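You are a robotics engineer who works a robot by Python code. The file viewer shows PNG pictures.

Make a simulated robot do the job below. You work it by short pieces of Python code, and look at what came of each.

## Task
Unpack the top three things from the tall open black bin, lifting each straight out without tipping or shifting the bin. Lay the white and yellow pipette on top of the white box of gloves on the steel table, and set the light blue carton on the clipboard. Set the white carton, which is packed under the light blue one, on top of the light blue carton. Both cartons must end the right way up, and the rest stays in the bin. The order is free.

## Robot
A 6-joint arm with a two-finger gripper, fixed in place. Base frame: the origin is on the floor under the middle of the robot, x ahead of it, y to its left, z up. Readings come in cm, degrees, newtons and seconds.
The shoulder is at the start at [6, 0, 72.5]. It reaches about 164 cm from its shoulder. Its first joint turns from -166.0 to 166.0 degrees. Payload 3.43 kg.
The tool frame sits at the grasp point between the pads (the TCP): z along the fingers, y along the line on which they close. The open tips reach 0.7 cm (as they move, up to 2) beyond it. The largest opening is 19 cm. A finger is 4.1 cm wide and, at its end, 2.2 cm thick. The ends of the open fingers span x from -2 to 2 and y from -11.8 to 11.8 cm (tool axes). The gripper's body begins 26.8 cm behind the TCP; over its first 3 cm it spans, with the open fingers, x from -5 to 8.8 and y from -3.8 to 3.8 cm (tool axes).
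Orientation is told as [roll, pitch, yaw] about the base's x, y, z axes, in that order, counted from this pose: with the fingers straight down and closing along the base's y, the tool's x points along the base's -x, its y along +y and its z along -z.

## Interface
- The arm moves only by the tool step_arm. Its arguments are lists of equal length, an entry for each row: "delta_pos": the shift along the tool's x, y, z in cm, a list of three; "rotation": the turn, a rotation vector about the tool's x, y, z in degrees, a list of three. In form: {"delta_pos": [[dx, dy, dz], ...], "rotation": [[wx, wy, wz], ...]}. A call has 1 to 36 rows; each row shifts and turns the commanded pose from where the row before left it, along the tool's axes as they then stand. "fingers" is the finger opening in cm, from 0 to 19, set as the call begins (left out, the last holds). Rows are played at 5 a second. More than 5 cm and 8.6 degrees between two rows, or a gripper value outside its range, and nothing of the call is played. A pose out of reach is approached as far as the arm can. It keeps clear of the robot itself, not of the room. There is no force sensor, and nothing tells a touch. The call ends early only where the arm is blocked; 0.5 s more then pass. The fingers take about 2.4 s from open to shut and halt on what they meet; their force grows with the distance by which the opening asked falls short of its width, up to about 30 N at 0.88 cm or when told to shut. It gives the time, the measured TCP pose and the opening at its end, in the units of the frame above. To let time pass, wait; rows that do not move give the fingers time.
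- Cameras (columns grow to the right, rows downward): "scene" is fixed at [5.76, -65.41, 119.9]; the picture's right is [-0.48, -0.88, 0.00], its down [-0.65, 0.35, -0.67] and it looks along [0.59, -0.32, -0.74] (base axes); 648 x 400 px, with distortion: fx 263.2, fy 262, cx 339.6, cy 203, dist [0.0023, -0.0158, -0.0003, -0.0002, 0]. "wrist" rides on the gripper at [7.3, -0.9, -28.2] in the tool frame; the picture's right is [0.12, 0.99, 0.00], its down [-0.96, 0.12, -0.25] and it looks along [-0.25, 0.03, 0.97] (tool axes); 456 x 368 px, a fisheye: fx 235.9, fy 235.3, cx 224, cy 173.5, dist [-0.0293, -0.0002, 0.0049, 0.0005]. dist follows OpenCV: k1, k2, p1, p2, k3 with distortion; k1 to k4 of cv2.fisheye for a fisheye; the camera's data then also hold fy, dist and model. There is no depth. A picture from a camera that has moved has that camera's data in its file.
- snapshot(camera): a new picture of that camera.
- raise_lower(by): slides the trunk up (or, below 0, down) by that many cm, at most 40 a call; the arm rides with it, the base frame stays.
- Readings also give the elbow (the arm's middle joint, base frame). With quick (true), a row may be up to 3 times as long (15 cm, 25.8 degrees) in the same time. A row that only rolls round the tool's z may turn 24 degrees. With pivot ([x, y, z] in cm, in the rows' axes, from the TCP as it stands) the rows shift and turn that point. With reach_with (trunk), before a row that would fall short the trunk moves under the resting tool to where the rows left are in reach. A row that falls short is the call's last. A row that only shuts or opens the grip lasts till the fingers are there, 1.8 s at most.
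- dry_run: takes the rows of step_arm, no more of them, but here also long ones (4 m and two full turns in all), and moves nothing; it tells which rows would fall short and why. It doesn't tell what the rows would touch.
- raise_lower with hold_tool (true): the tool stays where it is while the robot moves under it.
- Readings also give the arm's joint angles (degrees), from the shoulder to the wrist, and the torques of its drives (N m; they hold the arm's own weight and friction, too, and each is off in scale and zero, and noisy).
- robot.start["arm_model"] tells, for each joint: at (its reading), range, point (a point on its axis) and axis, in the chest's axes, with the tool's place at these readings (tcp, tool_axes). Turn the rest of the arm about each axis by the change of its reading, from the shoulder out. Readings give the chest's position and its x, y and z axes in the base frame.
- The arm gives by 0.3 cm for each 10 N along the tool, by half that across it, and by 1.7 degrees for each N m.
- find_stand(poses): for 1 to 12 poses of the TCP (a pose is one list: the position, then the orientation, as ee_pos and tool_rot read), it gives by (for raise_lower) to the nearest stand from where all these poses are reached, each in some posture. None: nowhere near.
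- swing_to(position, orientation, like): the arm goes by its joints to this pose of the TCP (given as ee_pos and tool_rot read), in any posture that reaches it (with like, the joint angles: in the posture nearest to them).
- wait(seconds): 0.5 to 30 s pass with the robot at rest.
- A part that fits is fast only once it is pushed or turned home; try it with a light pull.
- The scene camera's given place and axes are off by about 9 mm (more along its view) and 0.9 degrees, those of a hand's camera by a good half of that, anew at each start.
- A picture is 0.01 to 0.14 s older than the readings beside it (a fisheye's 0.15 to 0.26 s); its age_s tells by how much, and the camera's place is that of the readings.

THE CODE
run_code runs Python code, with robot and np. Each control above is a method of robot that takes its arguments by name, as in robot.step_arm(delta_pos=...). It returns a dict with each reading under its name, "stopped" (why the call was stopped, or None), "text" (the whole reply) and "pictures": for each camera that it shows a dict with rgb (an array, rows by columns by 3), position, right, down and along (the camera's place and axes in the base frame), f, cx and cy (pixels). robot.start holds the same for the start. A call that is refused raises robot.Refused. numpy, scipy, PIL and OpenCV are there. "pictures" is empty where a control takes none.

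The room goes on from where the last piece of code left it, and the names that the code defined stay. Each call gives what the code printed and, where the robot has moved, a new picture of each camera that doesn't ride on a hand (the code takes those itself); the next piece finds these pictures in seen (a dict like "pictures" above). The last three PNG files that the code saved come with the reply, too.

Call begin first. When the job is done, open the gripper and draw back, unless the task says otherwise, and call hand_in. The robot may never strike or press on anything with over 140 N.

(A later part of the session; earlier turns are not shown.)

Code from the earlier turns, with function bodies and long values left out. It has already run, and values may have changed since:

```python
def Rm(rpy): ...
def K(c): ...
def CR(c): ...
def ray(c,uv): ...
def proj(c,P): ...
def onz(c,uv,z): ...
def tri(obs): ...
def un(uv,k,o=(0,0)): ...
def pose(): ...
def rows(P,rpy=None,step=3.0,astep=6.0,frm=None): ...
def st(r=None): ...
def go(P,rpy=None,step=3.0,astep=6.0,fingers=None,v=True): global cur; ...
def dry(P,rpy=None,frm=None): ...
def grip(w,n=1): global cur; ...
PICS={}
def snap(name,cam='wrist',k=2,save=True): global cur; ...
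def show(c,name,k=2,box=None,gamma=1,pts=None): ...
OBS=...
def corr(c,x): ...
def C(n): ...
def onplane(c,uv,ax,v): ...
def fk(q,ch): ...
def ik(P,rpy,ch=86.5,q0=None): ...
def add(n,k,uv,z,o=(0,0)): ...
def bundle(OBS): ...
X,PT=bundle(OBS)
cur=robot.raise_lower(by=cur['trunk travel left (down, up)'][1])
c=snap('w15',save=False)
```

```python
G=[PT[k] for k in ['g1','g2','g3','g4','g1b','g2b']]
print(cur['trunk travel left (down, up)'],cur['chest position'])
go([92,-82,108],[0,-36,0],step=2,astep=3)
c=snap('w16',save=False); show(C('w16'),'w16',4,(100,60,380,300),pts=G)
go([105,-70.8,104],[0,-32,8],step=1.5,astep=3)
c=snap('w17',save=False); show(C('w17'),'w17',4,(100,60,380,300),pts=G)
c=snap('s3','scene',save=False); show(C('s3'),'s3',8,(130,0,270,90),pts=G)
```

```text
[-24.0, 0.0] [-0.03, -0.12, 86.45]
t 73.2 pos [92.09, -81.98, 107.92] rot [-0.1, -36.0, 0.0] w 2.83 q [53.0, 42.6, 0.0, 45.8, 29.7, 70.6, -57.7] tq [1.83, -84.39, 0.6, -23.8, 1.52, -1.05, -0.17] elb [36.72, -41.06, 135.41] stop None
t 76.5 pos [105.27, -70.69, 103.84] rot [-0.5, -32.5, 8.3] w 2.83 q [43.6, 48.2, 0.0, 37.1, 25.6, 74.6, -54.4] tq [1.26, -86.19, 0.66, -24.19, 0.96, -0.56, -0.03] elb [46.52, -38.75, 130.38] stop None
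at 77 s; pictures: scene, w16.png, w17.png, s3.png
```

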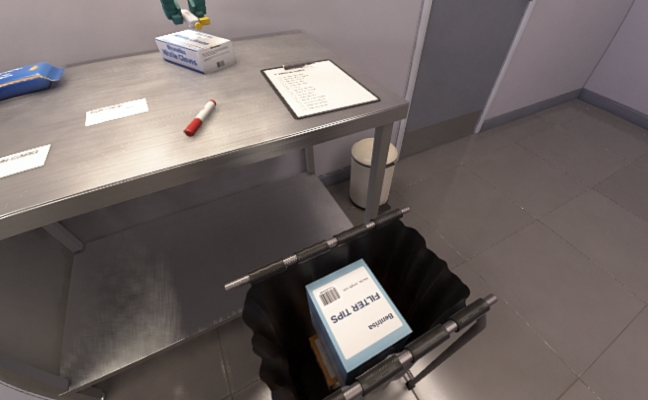

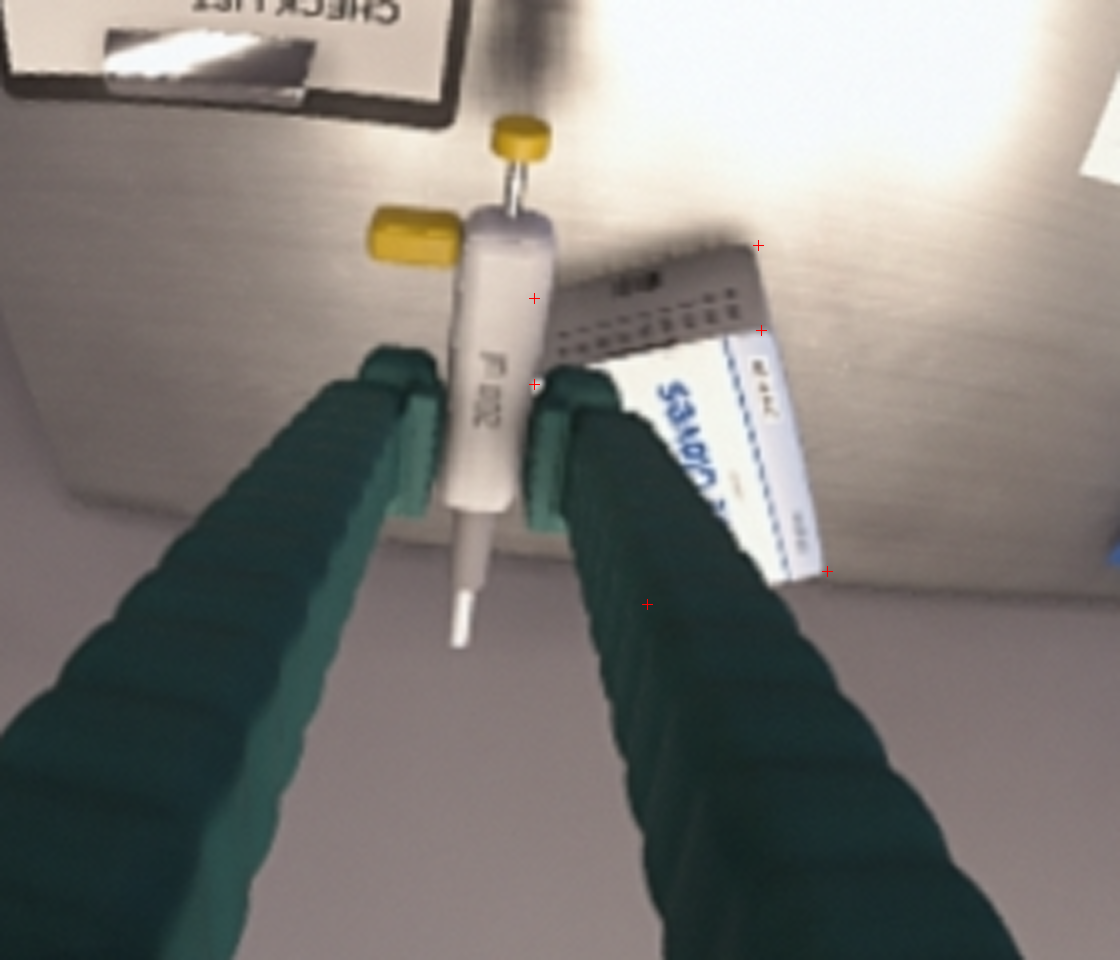

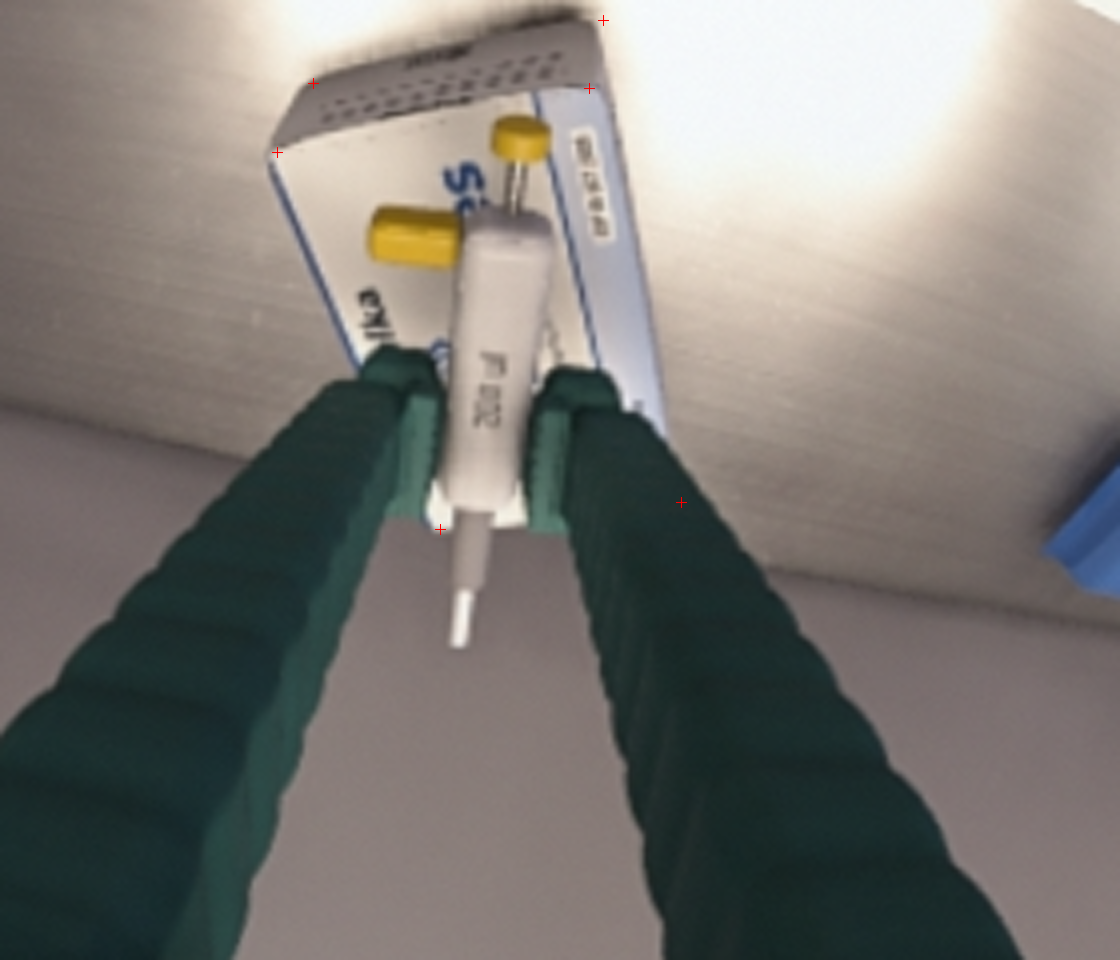

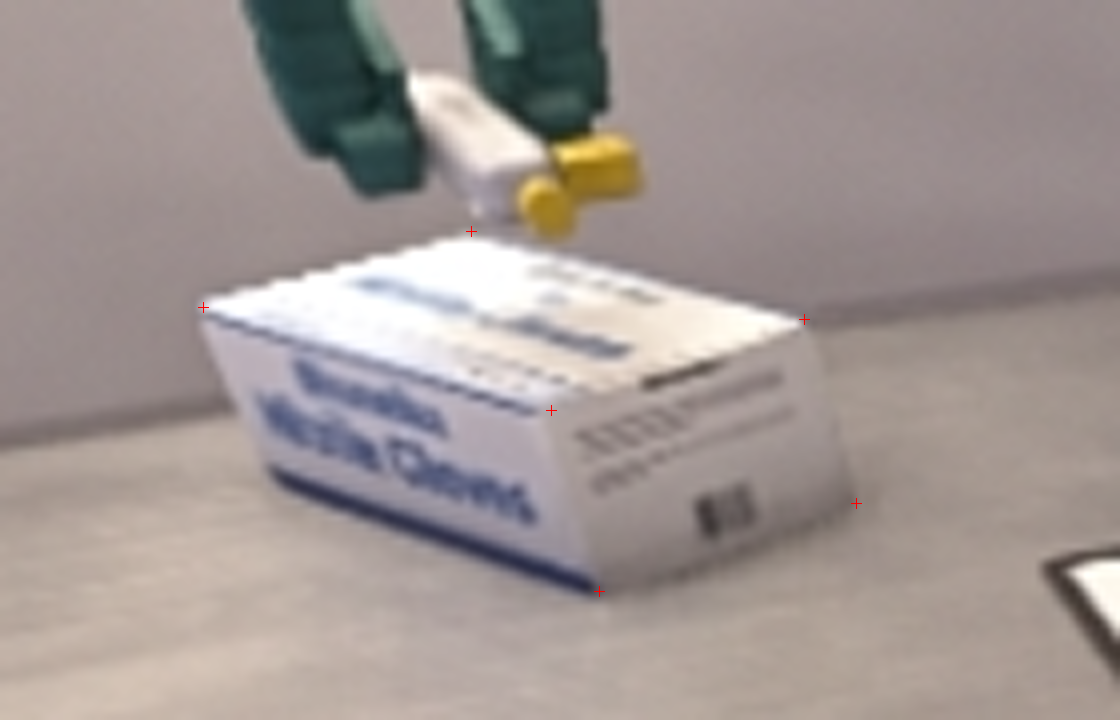

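```python
for n,uv in dict(g2=(766,331),g3=(823,575),g2b=(752,246),cFL=(457,130)).items(): add(n,'w16',uv,4,(100,60))
for n,uv in dict(g1=(268,155),g2=(603,87),g1b=(305,86),g2b=(592,20)).items(): add(n,'w17',uv,4,(100,60))
for n,uv in dict(g1=(806,322),g2=(548,413),g3=(199,311),g4=(468,234),g2b=(597,595),g1b=(853,503),cFL=(1038,560)).items(): add(n,'s',uv,8,(130,0))
for n,uv in dict(g3=(725,712),g4=(604,721),cFL=(488,417),cFR=(222,357)).items(): add(n,'w15',uv,3)
X,PT=bundle(OBS)
print(np.mean([PT[k] for k in ['g1','g2','g3','g4']],0))
# held pipette as a reference in the scene picture
pg,Rg=PICS['w13']['ee'];pn,Rn=pose()
for k in ['knob','hook']:
    P=pn+Rn@Rg.T@(PT[k]-pg);print(k,P,(proj(C('s3'),P)[0]-[130,0]+.5)*8-.5)
print(ik([106,-70.5,99.4],[0,-30.2,12]),ik([106,-70.5,101.5],[0,-30.2,12]))
```

```text
corr [ 0.43  0.41 -0.77 -0.08  0.02  0.36 -0.   -1.65  1.21  0.91  0.16 -0.29]
rms 0.4019212049833871
A [ 15.55 -87.64  64.63] [0.08 0.11 0.34]
B [ 15.49 -72.5   64.81] [0.08 0.07 0.19]
C [ 34.47 -72.44  64.83] [0.07 0.07 0.19]
D [ 34.6  -87.59  64.7 ] [0.09 0.08 0.27]
knob [ 25.03 -68.04  65.98] [0.07 0.07 0.19]
tip [ 25.01 -91.69  66.15] [0.07 0.09 0.2 ]
rNR [  11.96 -102.56   71.75] [0.1  0.18 0.36]
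rNL [ 12.02 -57.95  71.49] [0.09 0.12 0.35]
rFL [ 38.11 -58.    71.68] [0.1  0.08 0.25]
rFR [  38.04 -102.86   71.11] [0.12 0.19 0.33]
cNL [ 59.64 -83.51  90.08] [0.11 0.08 0.2 ]
cNR [  58.72 -105.75   90.  ] [0.15 0.19 0.24]
cFL [ 91.08 -84.74  90.24] [0.22 0.1  0.25]
cFR [  90.15 -107.43   90.22] [0.26 0.21 0.28]
tNR [  55.09 -111.66   89.69] [0.13 0.2  0.25]
estop [  9.97 -19.09  28.64] [0.18 0.47 0.8 ]
g1 [100.97 -80.06  96.39] [0.21 0.11 0.24]
g2 [ 95.73 -69.96  96.26] [0.17 0.11 0.22]
g3 [114.31 -60.17  96.41] [0.38 0.14 0.27]
g4 [119.36 -70.58  96.6 ] [0.49 0.13 0.3 ]
g1b [101.19 -80.23  90.  ] [0.2  0.1  0.24]
g2b [ 95.49 -69.81  90.28] [0.17 0.1  0.23]
lB [ 17.4  -73.36  64.82] [0.08 0.09 0.21]
lC [ 32.63 -73.36  64.75] [0.09 0.09 0.23]
ptxt [ 25.   -76.03  67.18] [0.07 0.09 0.2 ]
hook [ 22.31 -71.49  66.3 ] [0.08 0.08 0.21]
[107.5940228  -70.19289214  96.41550165]
knob [ 95.45715192 -72.16068265 101.89877983] [547.91145525 214.02993328]
hook [ 99.23922959 -74.35989197 102.37884567] [594.70863248 163.45329721]
(array([ 43.2,  51.8,   0. ,  33.8,  25.1,  77.4, -57.1]), np.float64(0.0), np.float64(119.6)) (array([ 43.2,  52.7,   0. ,  29.5,  24.8,  80.5, -55.6]), np.float64(0.0), np.float64(120.5))
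at 77 s; pictures: none, as the robot has not moved
```

```python
go([106.2,-70.7,101.3],[0,-30.2,13],step=0.8,astep=1.5)
go([106.2,-70.7,99.7],[0,-30.2,13],step=0.4)
c=snap('s4','scene',save=False); show(C('s4'),'s4',8,(130,0,270,90))
go([106.2,-70.7,99.15],[0,-30.2,13],step=0.25)
c=snap('w18',save=False); show(C('w18'),'w18',4,(100,60,380,300))
c=snap('s5','scene',save=False); show(C('s5'),'s5',8,(130,0,270,90))
```

```text
t 78.3 pos [106.13, -70.67, 101.46] rot [0.3, -29.9, 12.8] w 2.83 q [43.4, 54.3, 0.0, 25.5, 24.8, 83.3, -55.5] tq [1.15, -91.01, -0.4, -23.58, 1.26, -0.62, -0.12] elb [49.69, -41.41, 123.97] stop None
t 79.7 pos [105.89, -70.73, 99.67] rot [-0.3, -30.1, 13.2] w 2.83 q [43.3, 52.5, 0.0, 31.8, 24.9, 78.8, -57.6] tq [2.01, -89.88, 0.12, -23.35, 1.25, -0.5, -0.09] elb [48.93, -40.4, 125.85] stop None
t 80.6 pos [106.23, -70.81, 99.29] rot [0.0, -30.2, 12.9] w 2.83 q [43.3, 52.8, 0.0, 31.7, 25.2, 78.7, -57.5] tq [0.63, -86.62, 0.79, -23.44, 0.72, -0.18, -0.12] elb [49.35, -40.38, 125.5] stop None
at 81 s; pictures: scene, s4.png, w18.png, s5.png
```

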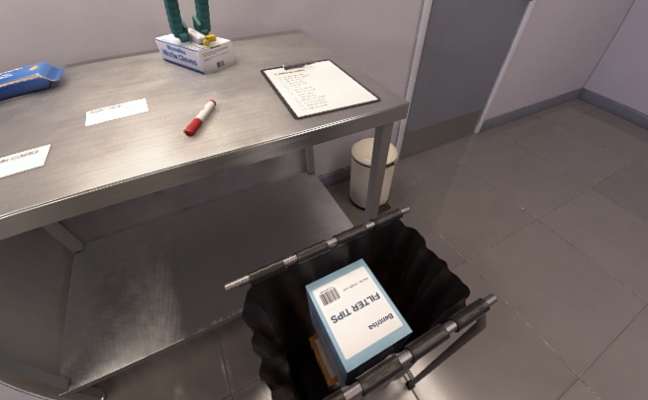

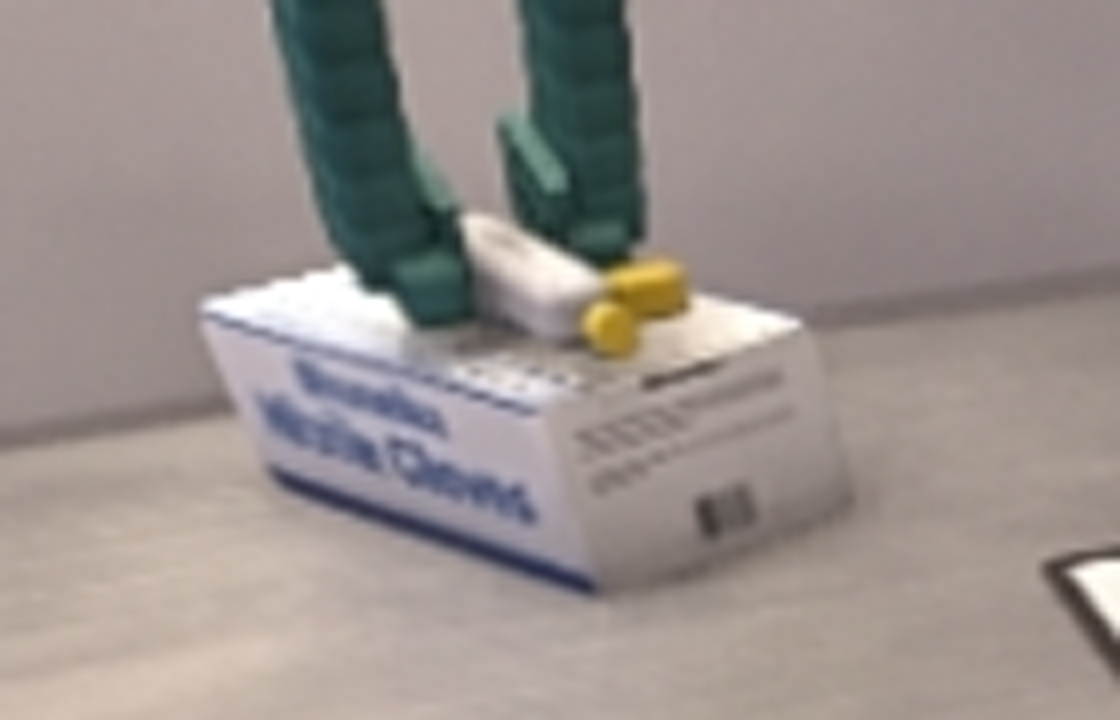

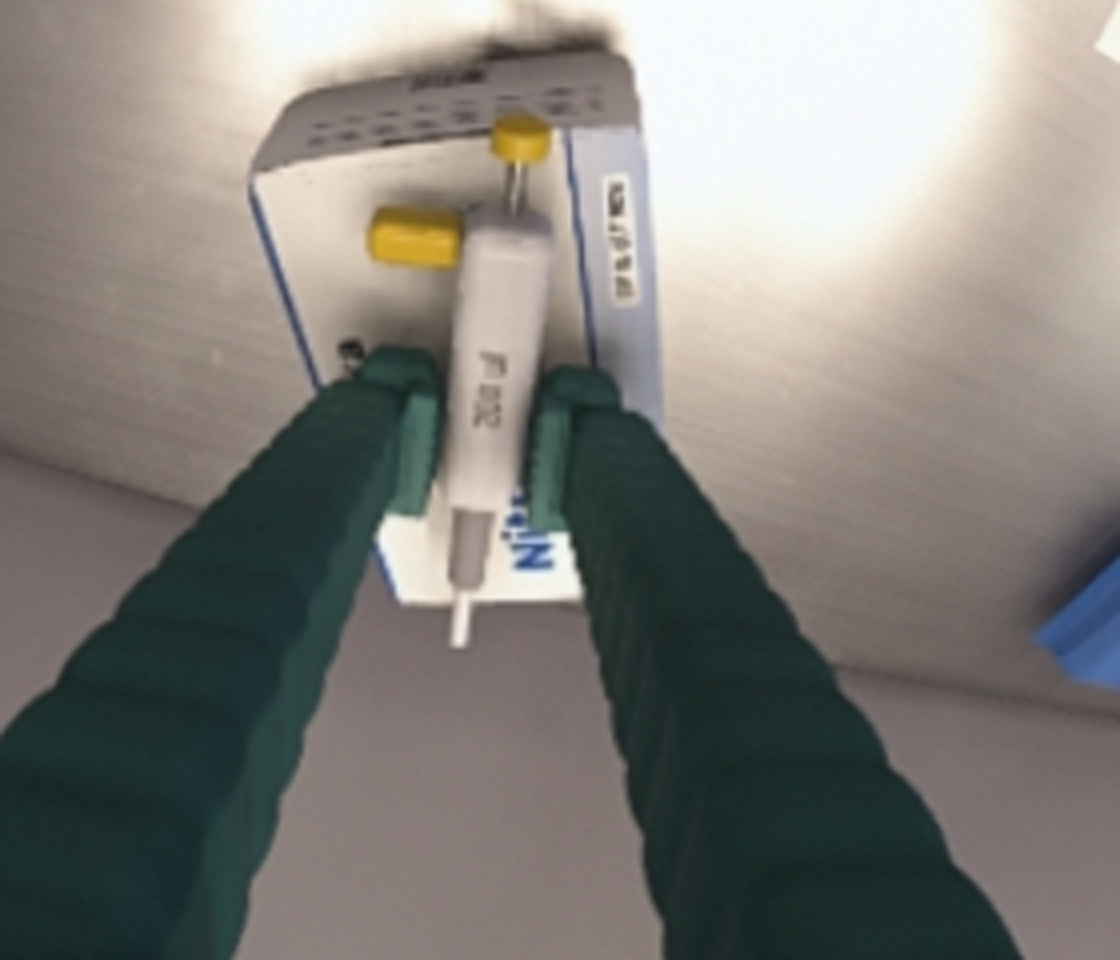

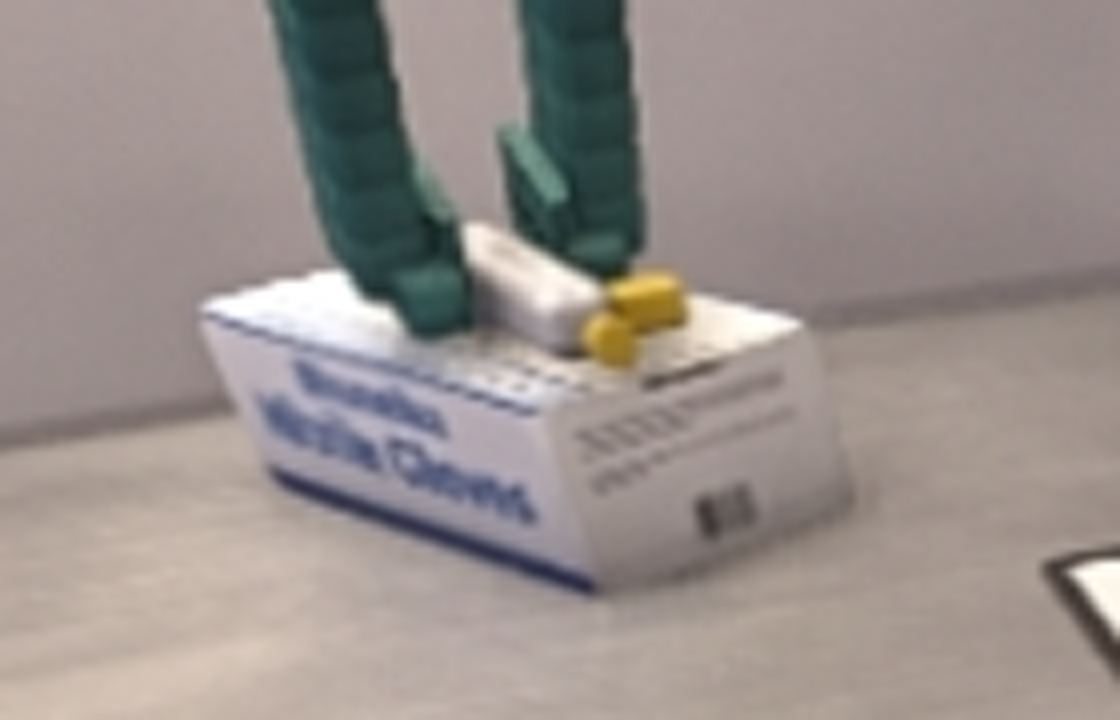

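```python
grip(3.6,2); grip(7)
p0,Ra=pose()
go(p0-Ra[:,2]*10,step=1.2)
c=snap('w19',save=False); show(C('w19'),'w19',4,(100,60,380,300))
go([75,-74,115],[0,-25,5],step=3)
c=snap('s6','scene',save=False); show(C('s6'),'s6',8,(130,0,270,90))
```

```text
t 82.1 pos [106.39, -70.7, 98.93] rot [0.0, -30.2, 12.9] w 3.57 q [43.3, 52.8, 0.0, 31.7, 25.3, 78.7, -57.6] tq [1.84, -89.39, 2.33, -24.59, 1.01, -0.45, -0.18] elb [49.04, -40.76, 125.5] stop None
t 83.3 pos [106.46, -70.62, 99.0] rot [0.0, -30.2, 12.9] w 6.94 q [43.3, 52.8, 0.0, 31.7, 25.3, 78.6, -57.5] tq [2.45, -90.77, 1.12, -22.24, 1.19, -0.25, -0.14] elb [49.25, -40.6, 125.64] stop None
t 85.7 pos [101.49, -71.96, 108.04] rot [-0.1, -30.2, 12.9] w 6.94 q [45.5, 52.4, 0.0, 22.4, 25.4, 88.4, -55.4] tq [1.19, -88.67, 0.74, -20.0, 1.11, -0.49, -0.17] elb [47.21, -42.31, 126.09] stop None
t 88.6 pos [75.21, -73.94, 114.63] rot [0.1, -25.4, 5.1] w 6.94 q [55.8, 30.9, 0.0, 56.0, 22.3, 80.8, -62.0] tq [1.85, -69.48, 1.74, -24.52, 1.25, -0.46, -0.07] elb [28.55, -33.56, 145.1] stop None
at 89 s; pictures: scene, w19.png, s6.png
```

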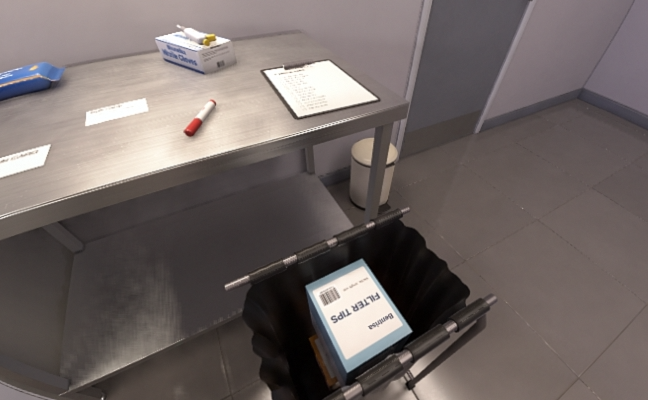

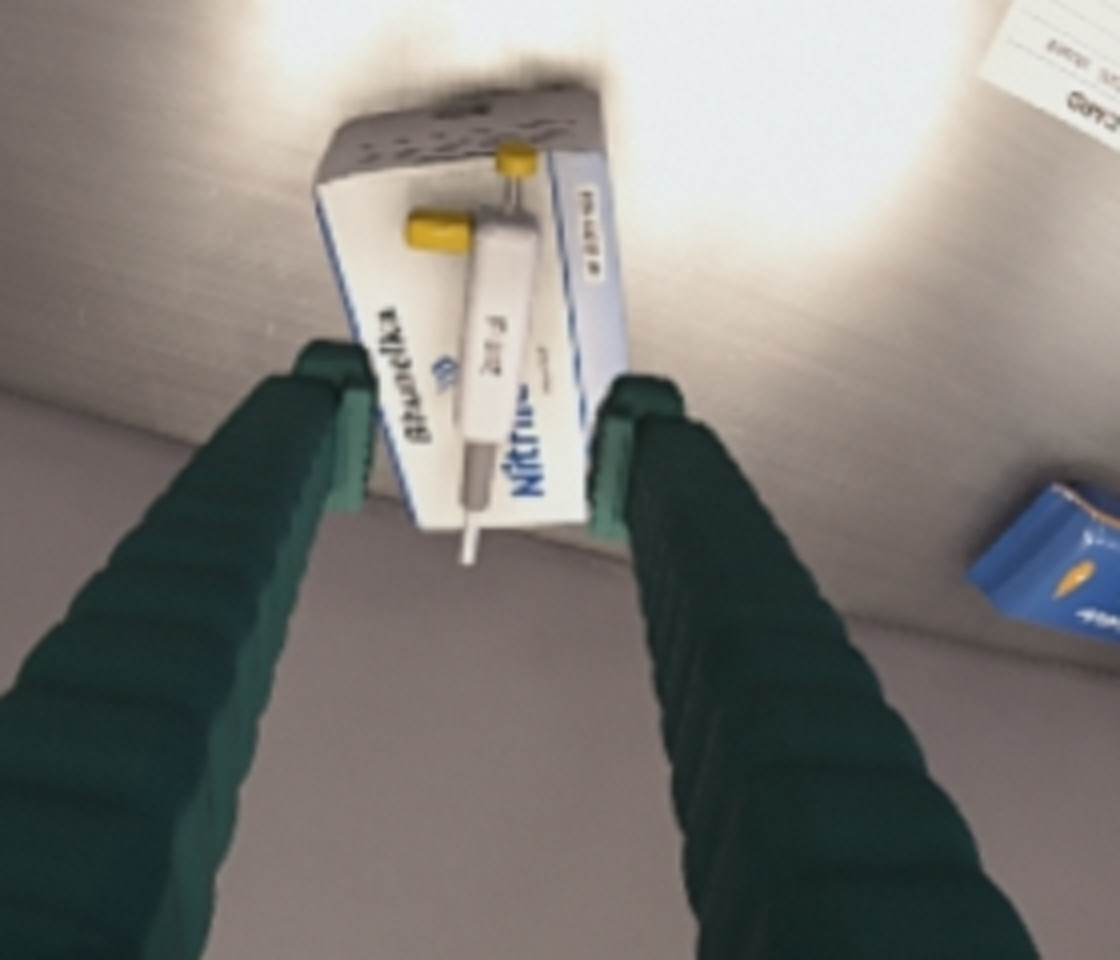

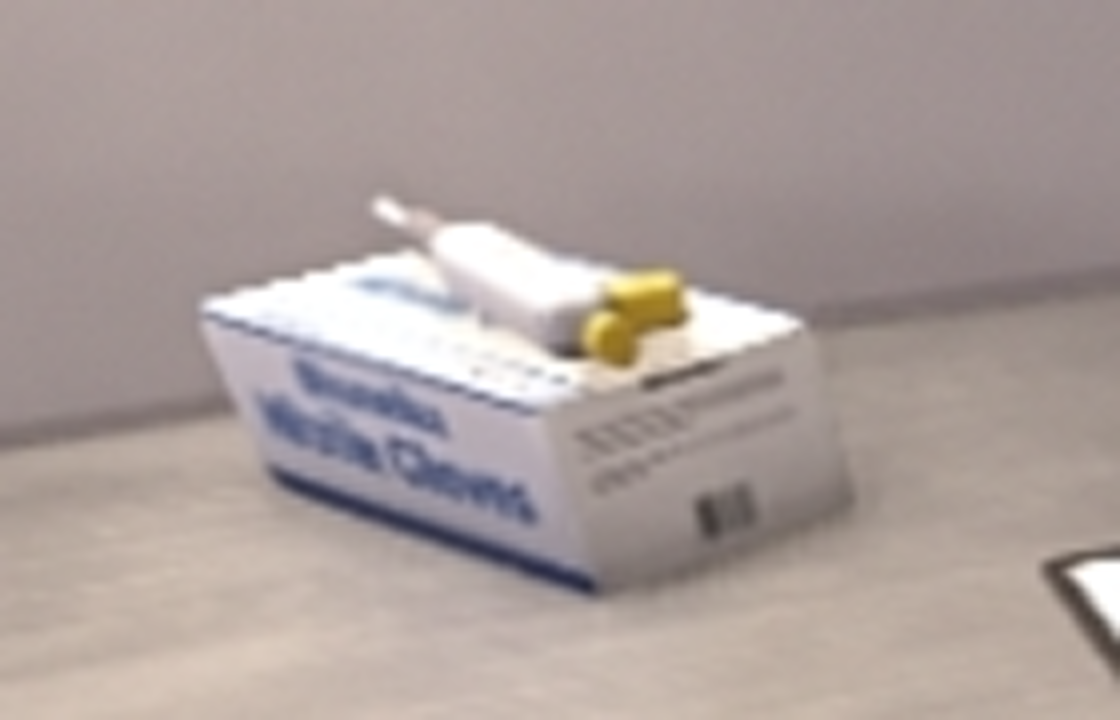

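```python
for P,r in [([25,-80,61.8],[0,-22,0]),([25,-80,106],[0,-22,0]),([70.5,-95,100],[0,-22,-92]),([70.5,-95,105],[0,-22,-92]),([70.5,-95,112.5],[0,-28,-92]),([70.5,-95,115.5],[0,-28,-92]),([25,-80,49],[0,0,0])]:
    print(P,r,ik(P,r))
go([25,-80,105],[0,-22,0],step=3,fingers=19)
go([25,-80,78],[0,-22,0],step=2.5)
CB=[PT[k] for k in 'ABCD']
c=snap('w20',save=False); show(C('w20'),'w20',3,gamma=0.7,pts=CB)
```

```text
[25, -80, 61.8] [0, -22, 0] (array([  87.5,   37.6,    0. ,  107.6,   36. ,   39.6, -116.6]), np.float64(0.0), np.float64(81.3))
[25, -80, 106] [0, -22, 0] (array([ 87.5,  20.4,   0. ,  82.5,  22.6,  77.2, -92.6]), np.float64(0.0), np.float64(98.9))
[70.5, -95, 100] [0, -22, -92] (array([ 50.7,  42.5,   0. ,  49.4, -15.1,  71.8,  44. ]), np.float64(0.0), np.float64(115.1))
[70.5, -95, 105] [0, -22, -92] (array([ 50.7,  43.3,   0. ,  42.2, -14.6,  78. ,  42.3]), np.float64(0.0), np.float64(117.4))
[70.5, -95, 112.5] [0, -28, -92] (array([ 49.2,  40.7,   0. ,  41. , -19. ,  77.7,  43.5]), np.float64(0.0), np.float64(117.8))
[70.5, -95, 115.5] [0, -28, -92] (array([ 49.2,  42.1,   0. ,  34.7, -18.8,  82.3,  41.9]), np.float64(0.0), np.float64(119.4))
[25, -80, 49] [0, 0, 0] (array([ 76.6,  45.1,   0. , 106.2,   0. ,  28.7, -76.7]), np.float64(0.0), np.float64(82.3))
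t 92.7 pos [24.7, -79.95, 105.62] rot [0.1, -21.8, -0.4] w 18.97 q [87.6, 20.3, 0.0, 82.8, 22.4, 77.0, -92.5] tq [0.83, -53.4, 0.29, -24.06, 1.22, 0.24, -0.3] elb [7.32, -28.78, 151.1] stop None
t 95.5 pos [24.73, -80.01, 77.91] rot [0.1, -21.9, -0.1] w 18.97 q [87.7, 28.7, 0.0, 102.0, 28.2, 52.0, -105.8] tq [0.94, -59.63, -0.23, -20.1, 0.8, 0.42, -0.13] elb [7.49, -38.02, 146.17] stop None
at 96 s; pictures: scene, w20.png
```

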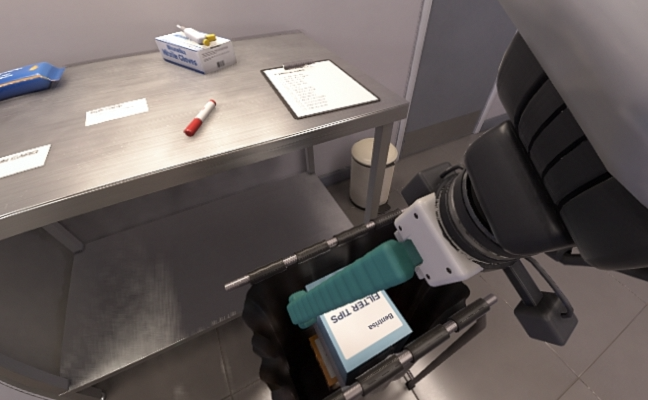

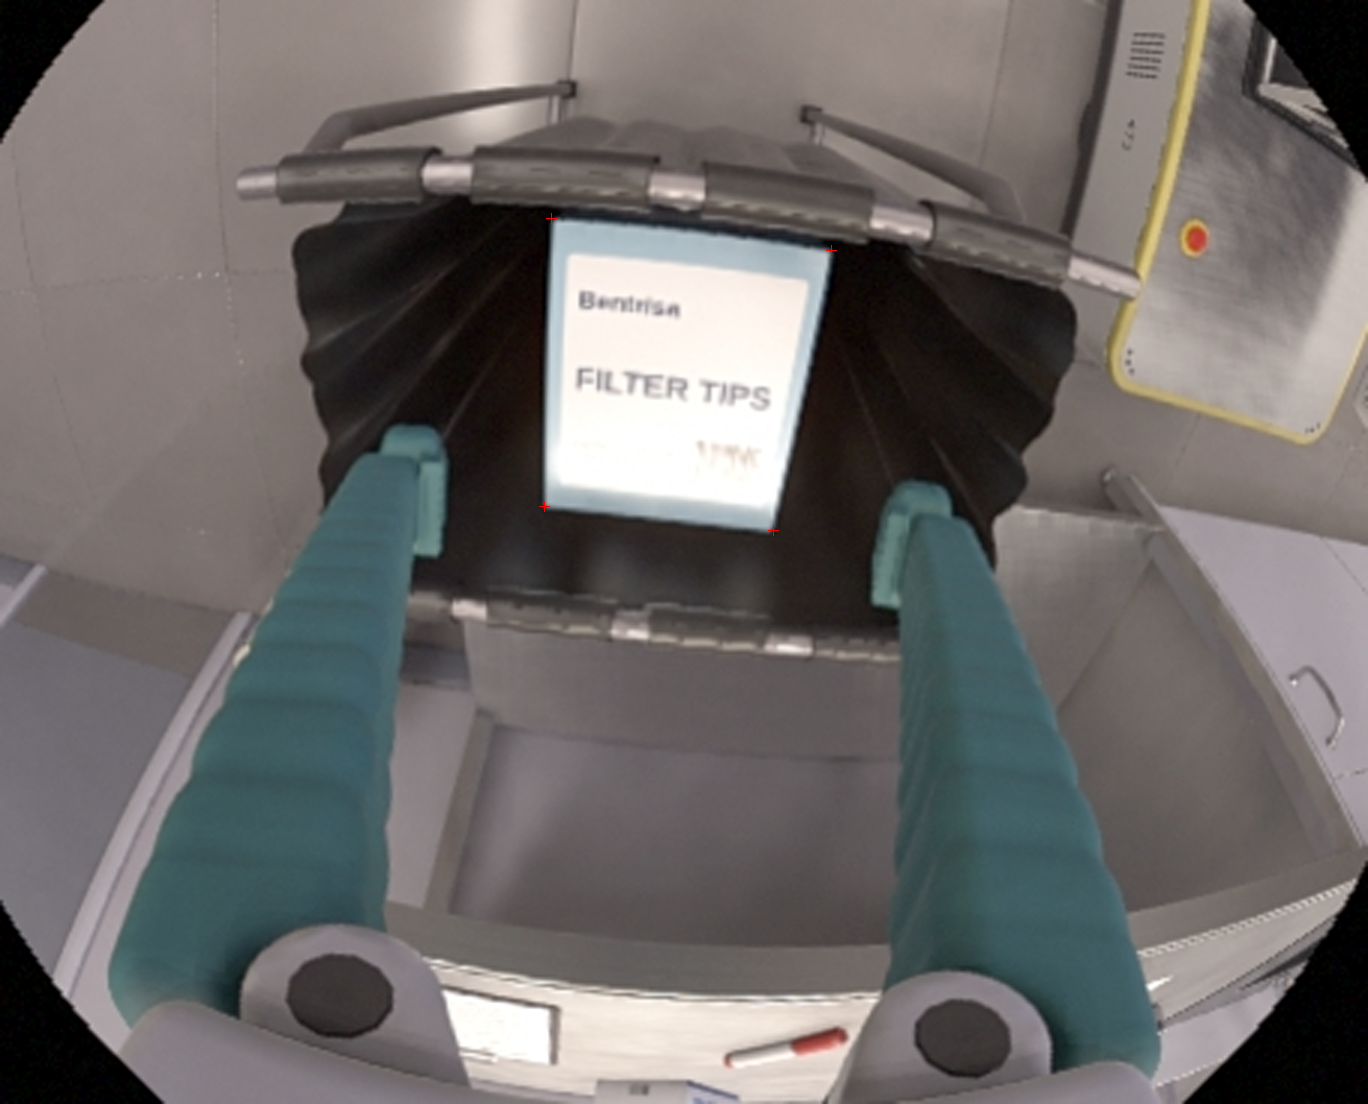

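```python
go([25,-80.05,68],[0,-22,0],step=1.5)
go([25,-80.05,61.9],[0,-22,0],step=1)
c=snap('w21',save=False); show(C('w21'),'w21',3,gamma=0.7,pts=CB)
c=snap('s7','scene',save=False); show(C('s7'),'s7',4,(230,170,560,400),gamma=0.7)
```

```text
t 97.8 pos [24.68, -79.92, 67.86] rot [0.1, -21.9, 0.0] w 18.97 q [87.6, 33.8, 0.0, 106.1, 32.4, 44.0, -111.9] tq [2.11, -65.92, 1.14, -18.55, 1.08, 0.59, -0.09] elb [7.77, -42.96, 142.79] stop None
t 99.4 pos [25.3, -80.19, 61.9] rot [0.0, -22.1, 0.3] w 18.97 q [87.3, 37.6, 0.0, 107.2, 35.7, 40.0, -116.3] tq [1.77, -66.95, -0.63, -16.26, 0.79, 0.53, -0.04] elb [8.12, -46.89, 139.85] stop None
at 100 s; pictures: scene, w21.png, s7.png
```

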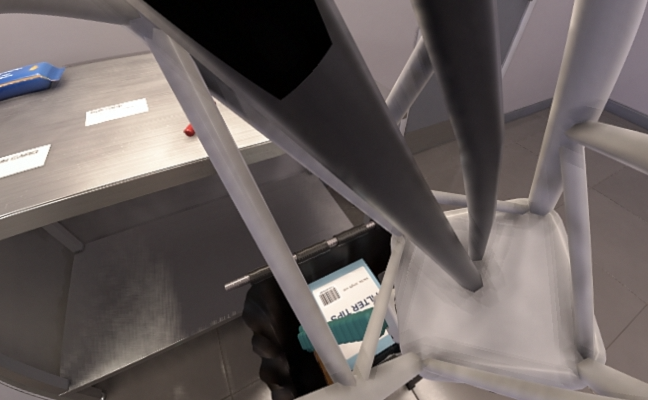

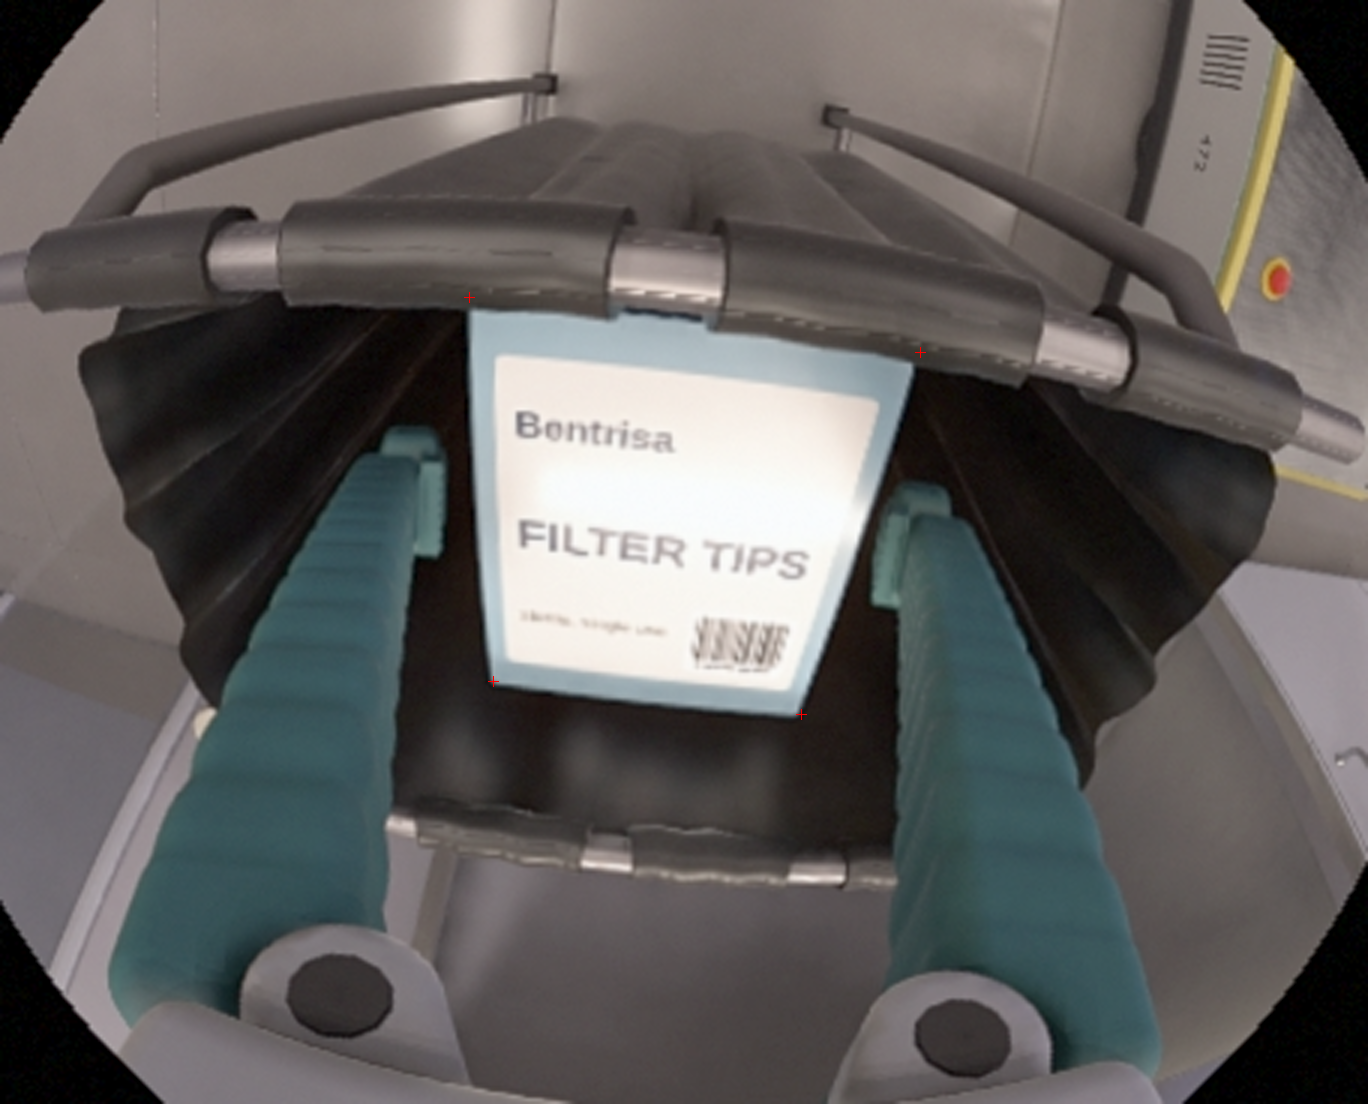

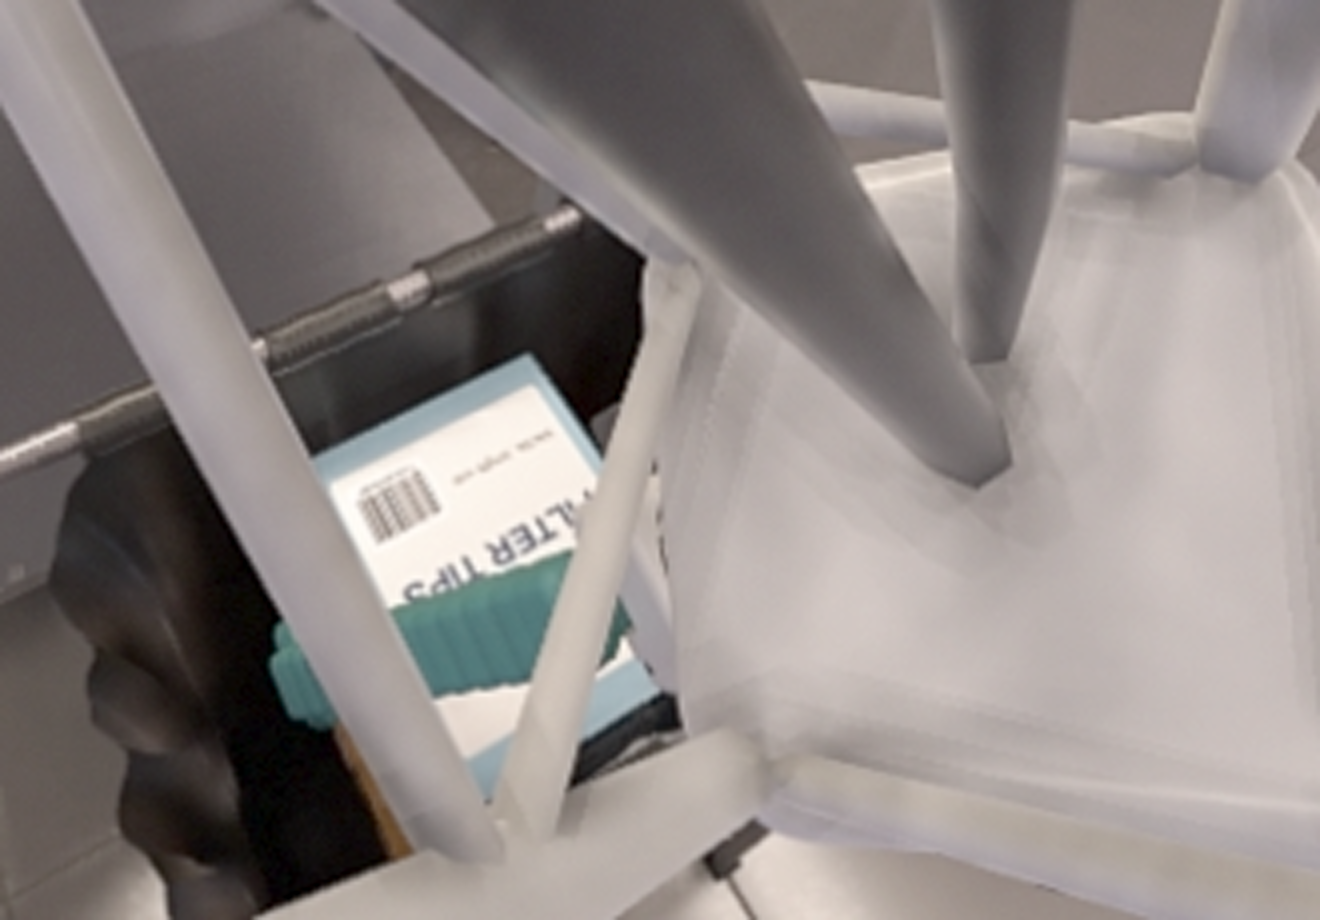

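```python
go([25.1,-79.98,61.4],[0,-22,0],step=0.4)
grip(15.8); grip(13.5,5)
GB=pose()
c=snap('w22',save=False); show(C('w22'),'w22',3,gamma=0.7,pts=CB)
go([25.1,-79.98,63.6],[0,-22,0],step=0.5)
c=snap('w23',save=False); show(C('w23'),'w23',3,gamma=0.7)
```

```text
t 100.9 pos [25.14, -79.87, 61.31] rot [-0.1, -21.9, -0.2] w 18.97 q [87.4, 37.7, 0.0, 107.9, 36.4, 39.1, -116.8] tq [1.36, -67.16, 1.02, -16.69, 0.37, 0.38, -0.03] elb [8.18, -47.1, 139.64] stop None
t 102.1 pos [25.13, -79.9, 61.3] rot [-0.1, -21.9, -0.2] w 16.12 q [87.4, 37.8, 0.0, 107.8, 36.3, 39.2, -116.7] tq [1.13, -66.83, 1.13, -14.35, 0.48, 0.62, -0.23] elb [8.18, -47.1, 139.64] stop None
t 104.0 pos [25.16, -79.88, 61.35] rot [0.0, -22.2, -0.2] w 15.55 q [87.5, 37.7, 0.0, 107.9, 36.6, 39.2, -116.9] tq [1.61, -65.45, 0.95, -14.57, 1.18, 0.35, -0.58] elb [8.18, -47.1, 139.64] stop None
t 105.7 pos [25.15, -80.02, 63.65] rot [0.0, -22.2, -0.3] w 15.55 q [87.5, 36.4, 0.0, 107.2, 35.2, 40.8, -115.1] tq [0.53, -68.13, 0.71, -18.11, 1.18, 0.64, -0.01] elb [7.95, -45.68, 140.8] stop None
at 106 s; pictures: scene, w22.png, w23.png
```

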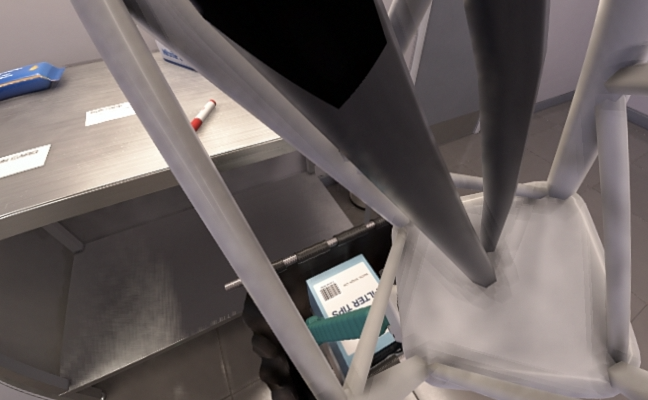

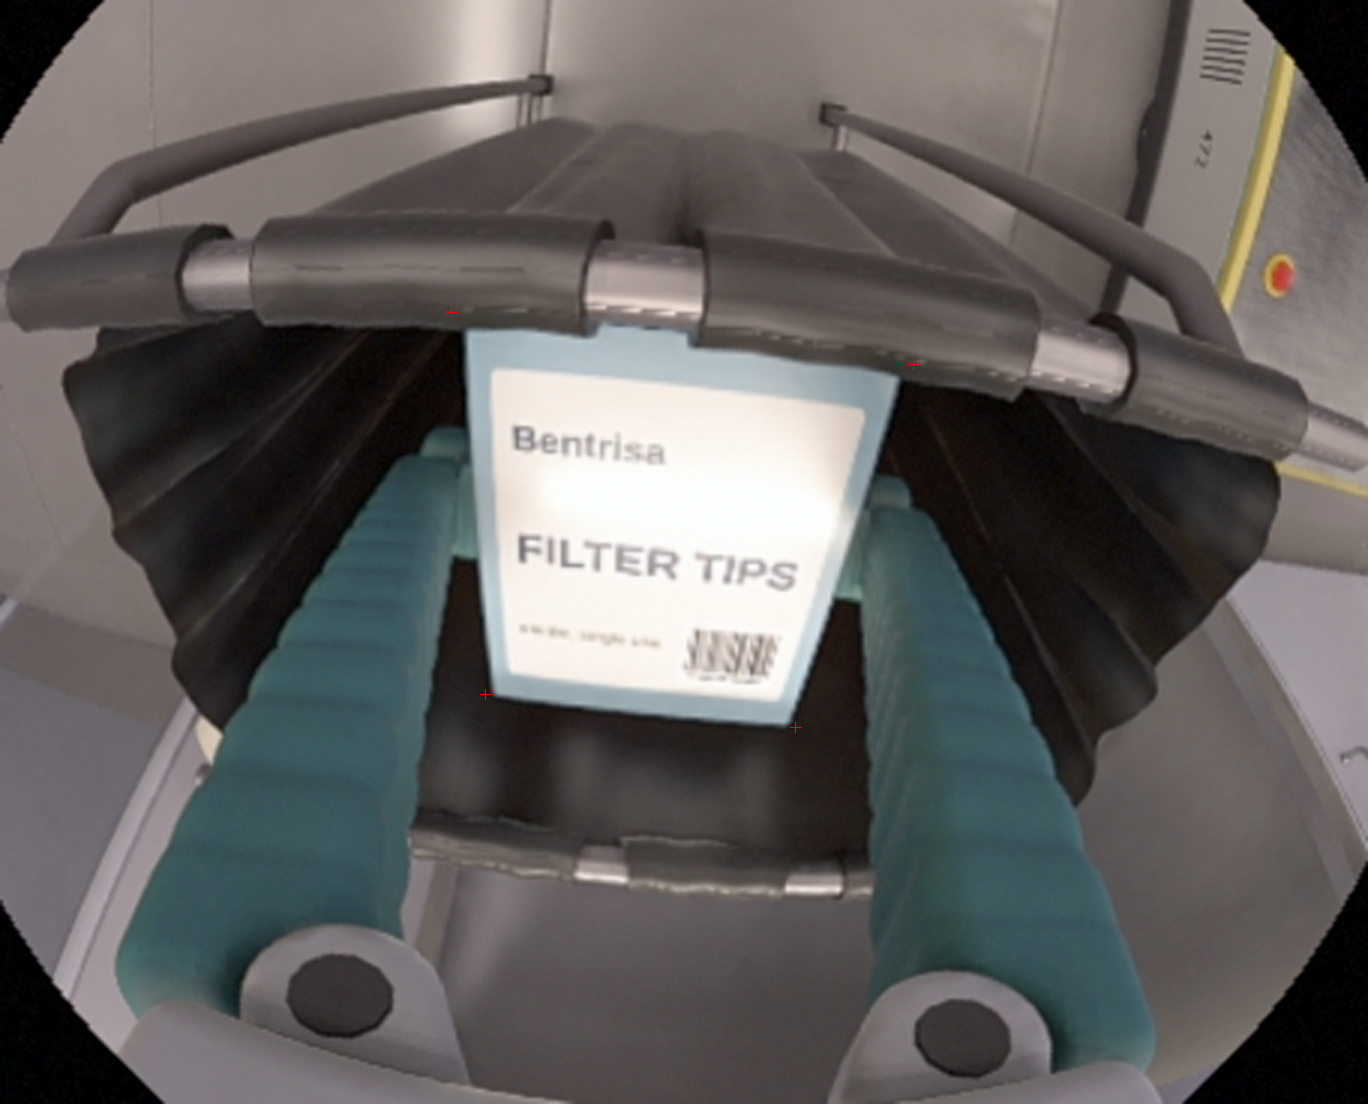

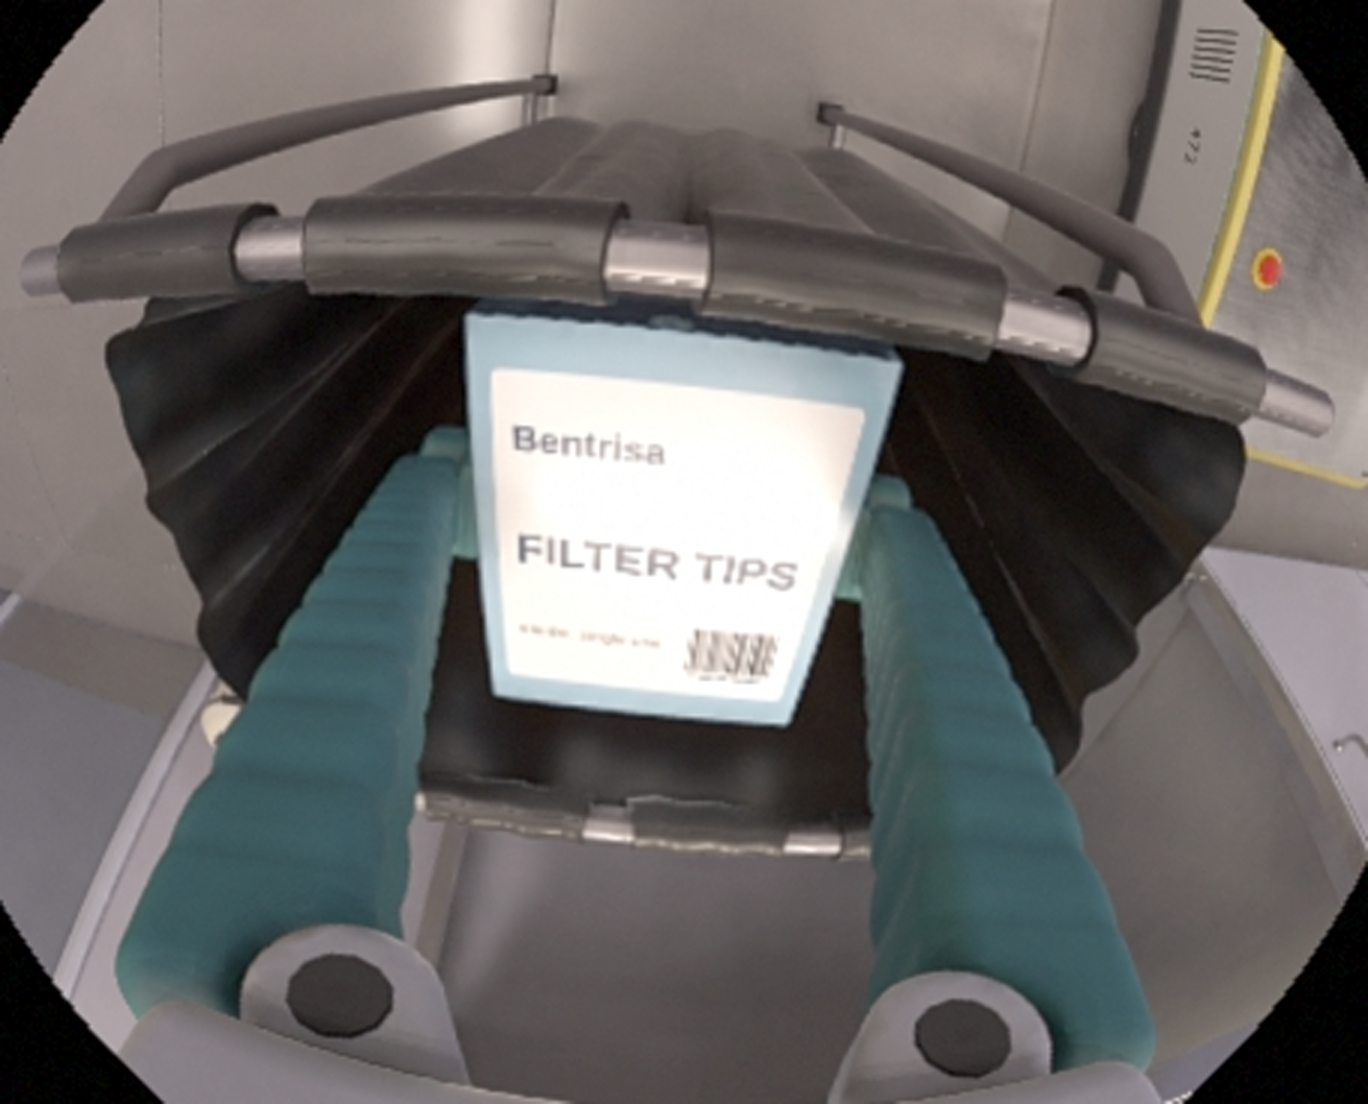

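```python
for k,L in dict(w20=[(567,254),(810,282),(768,503),(562,483)],w21=[(495,354),(880,401),(786,690),(505,661)],w22=[(491,368),(866,408),(779,701),(508,673)]).items():
    print(k,[onz(C(k),un(u,3),64.8)[:2].round(2).tolist() for u in L])
show(C('w21'),'a',6,(120,90,330,260),gamma=0.7);show(C('w23'),'b',6,(120,90,330,260),gamma=0.7)
```

```text
w20 [[17.52, -86.62], [17.55, -73.32], [32.38, -73.13], [32.55, -86.41]]
w21 [[17.52, -86.69], [17.55, -73.44], [32.79, -73.56], [32.89, -86.85]]
w22 [[17.43, -86.24], [17.37, -73.69], [32.62, -73.65], [32.62, -86.27]]
at 106 s; pictures: a.png, b.png
```

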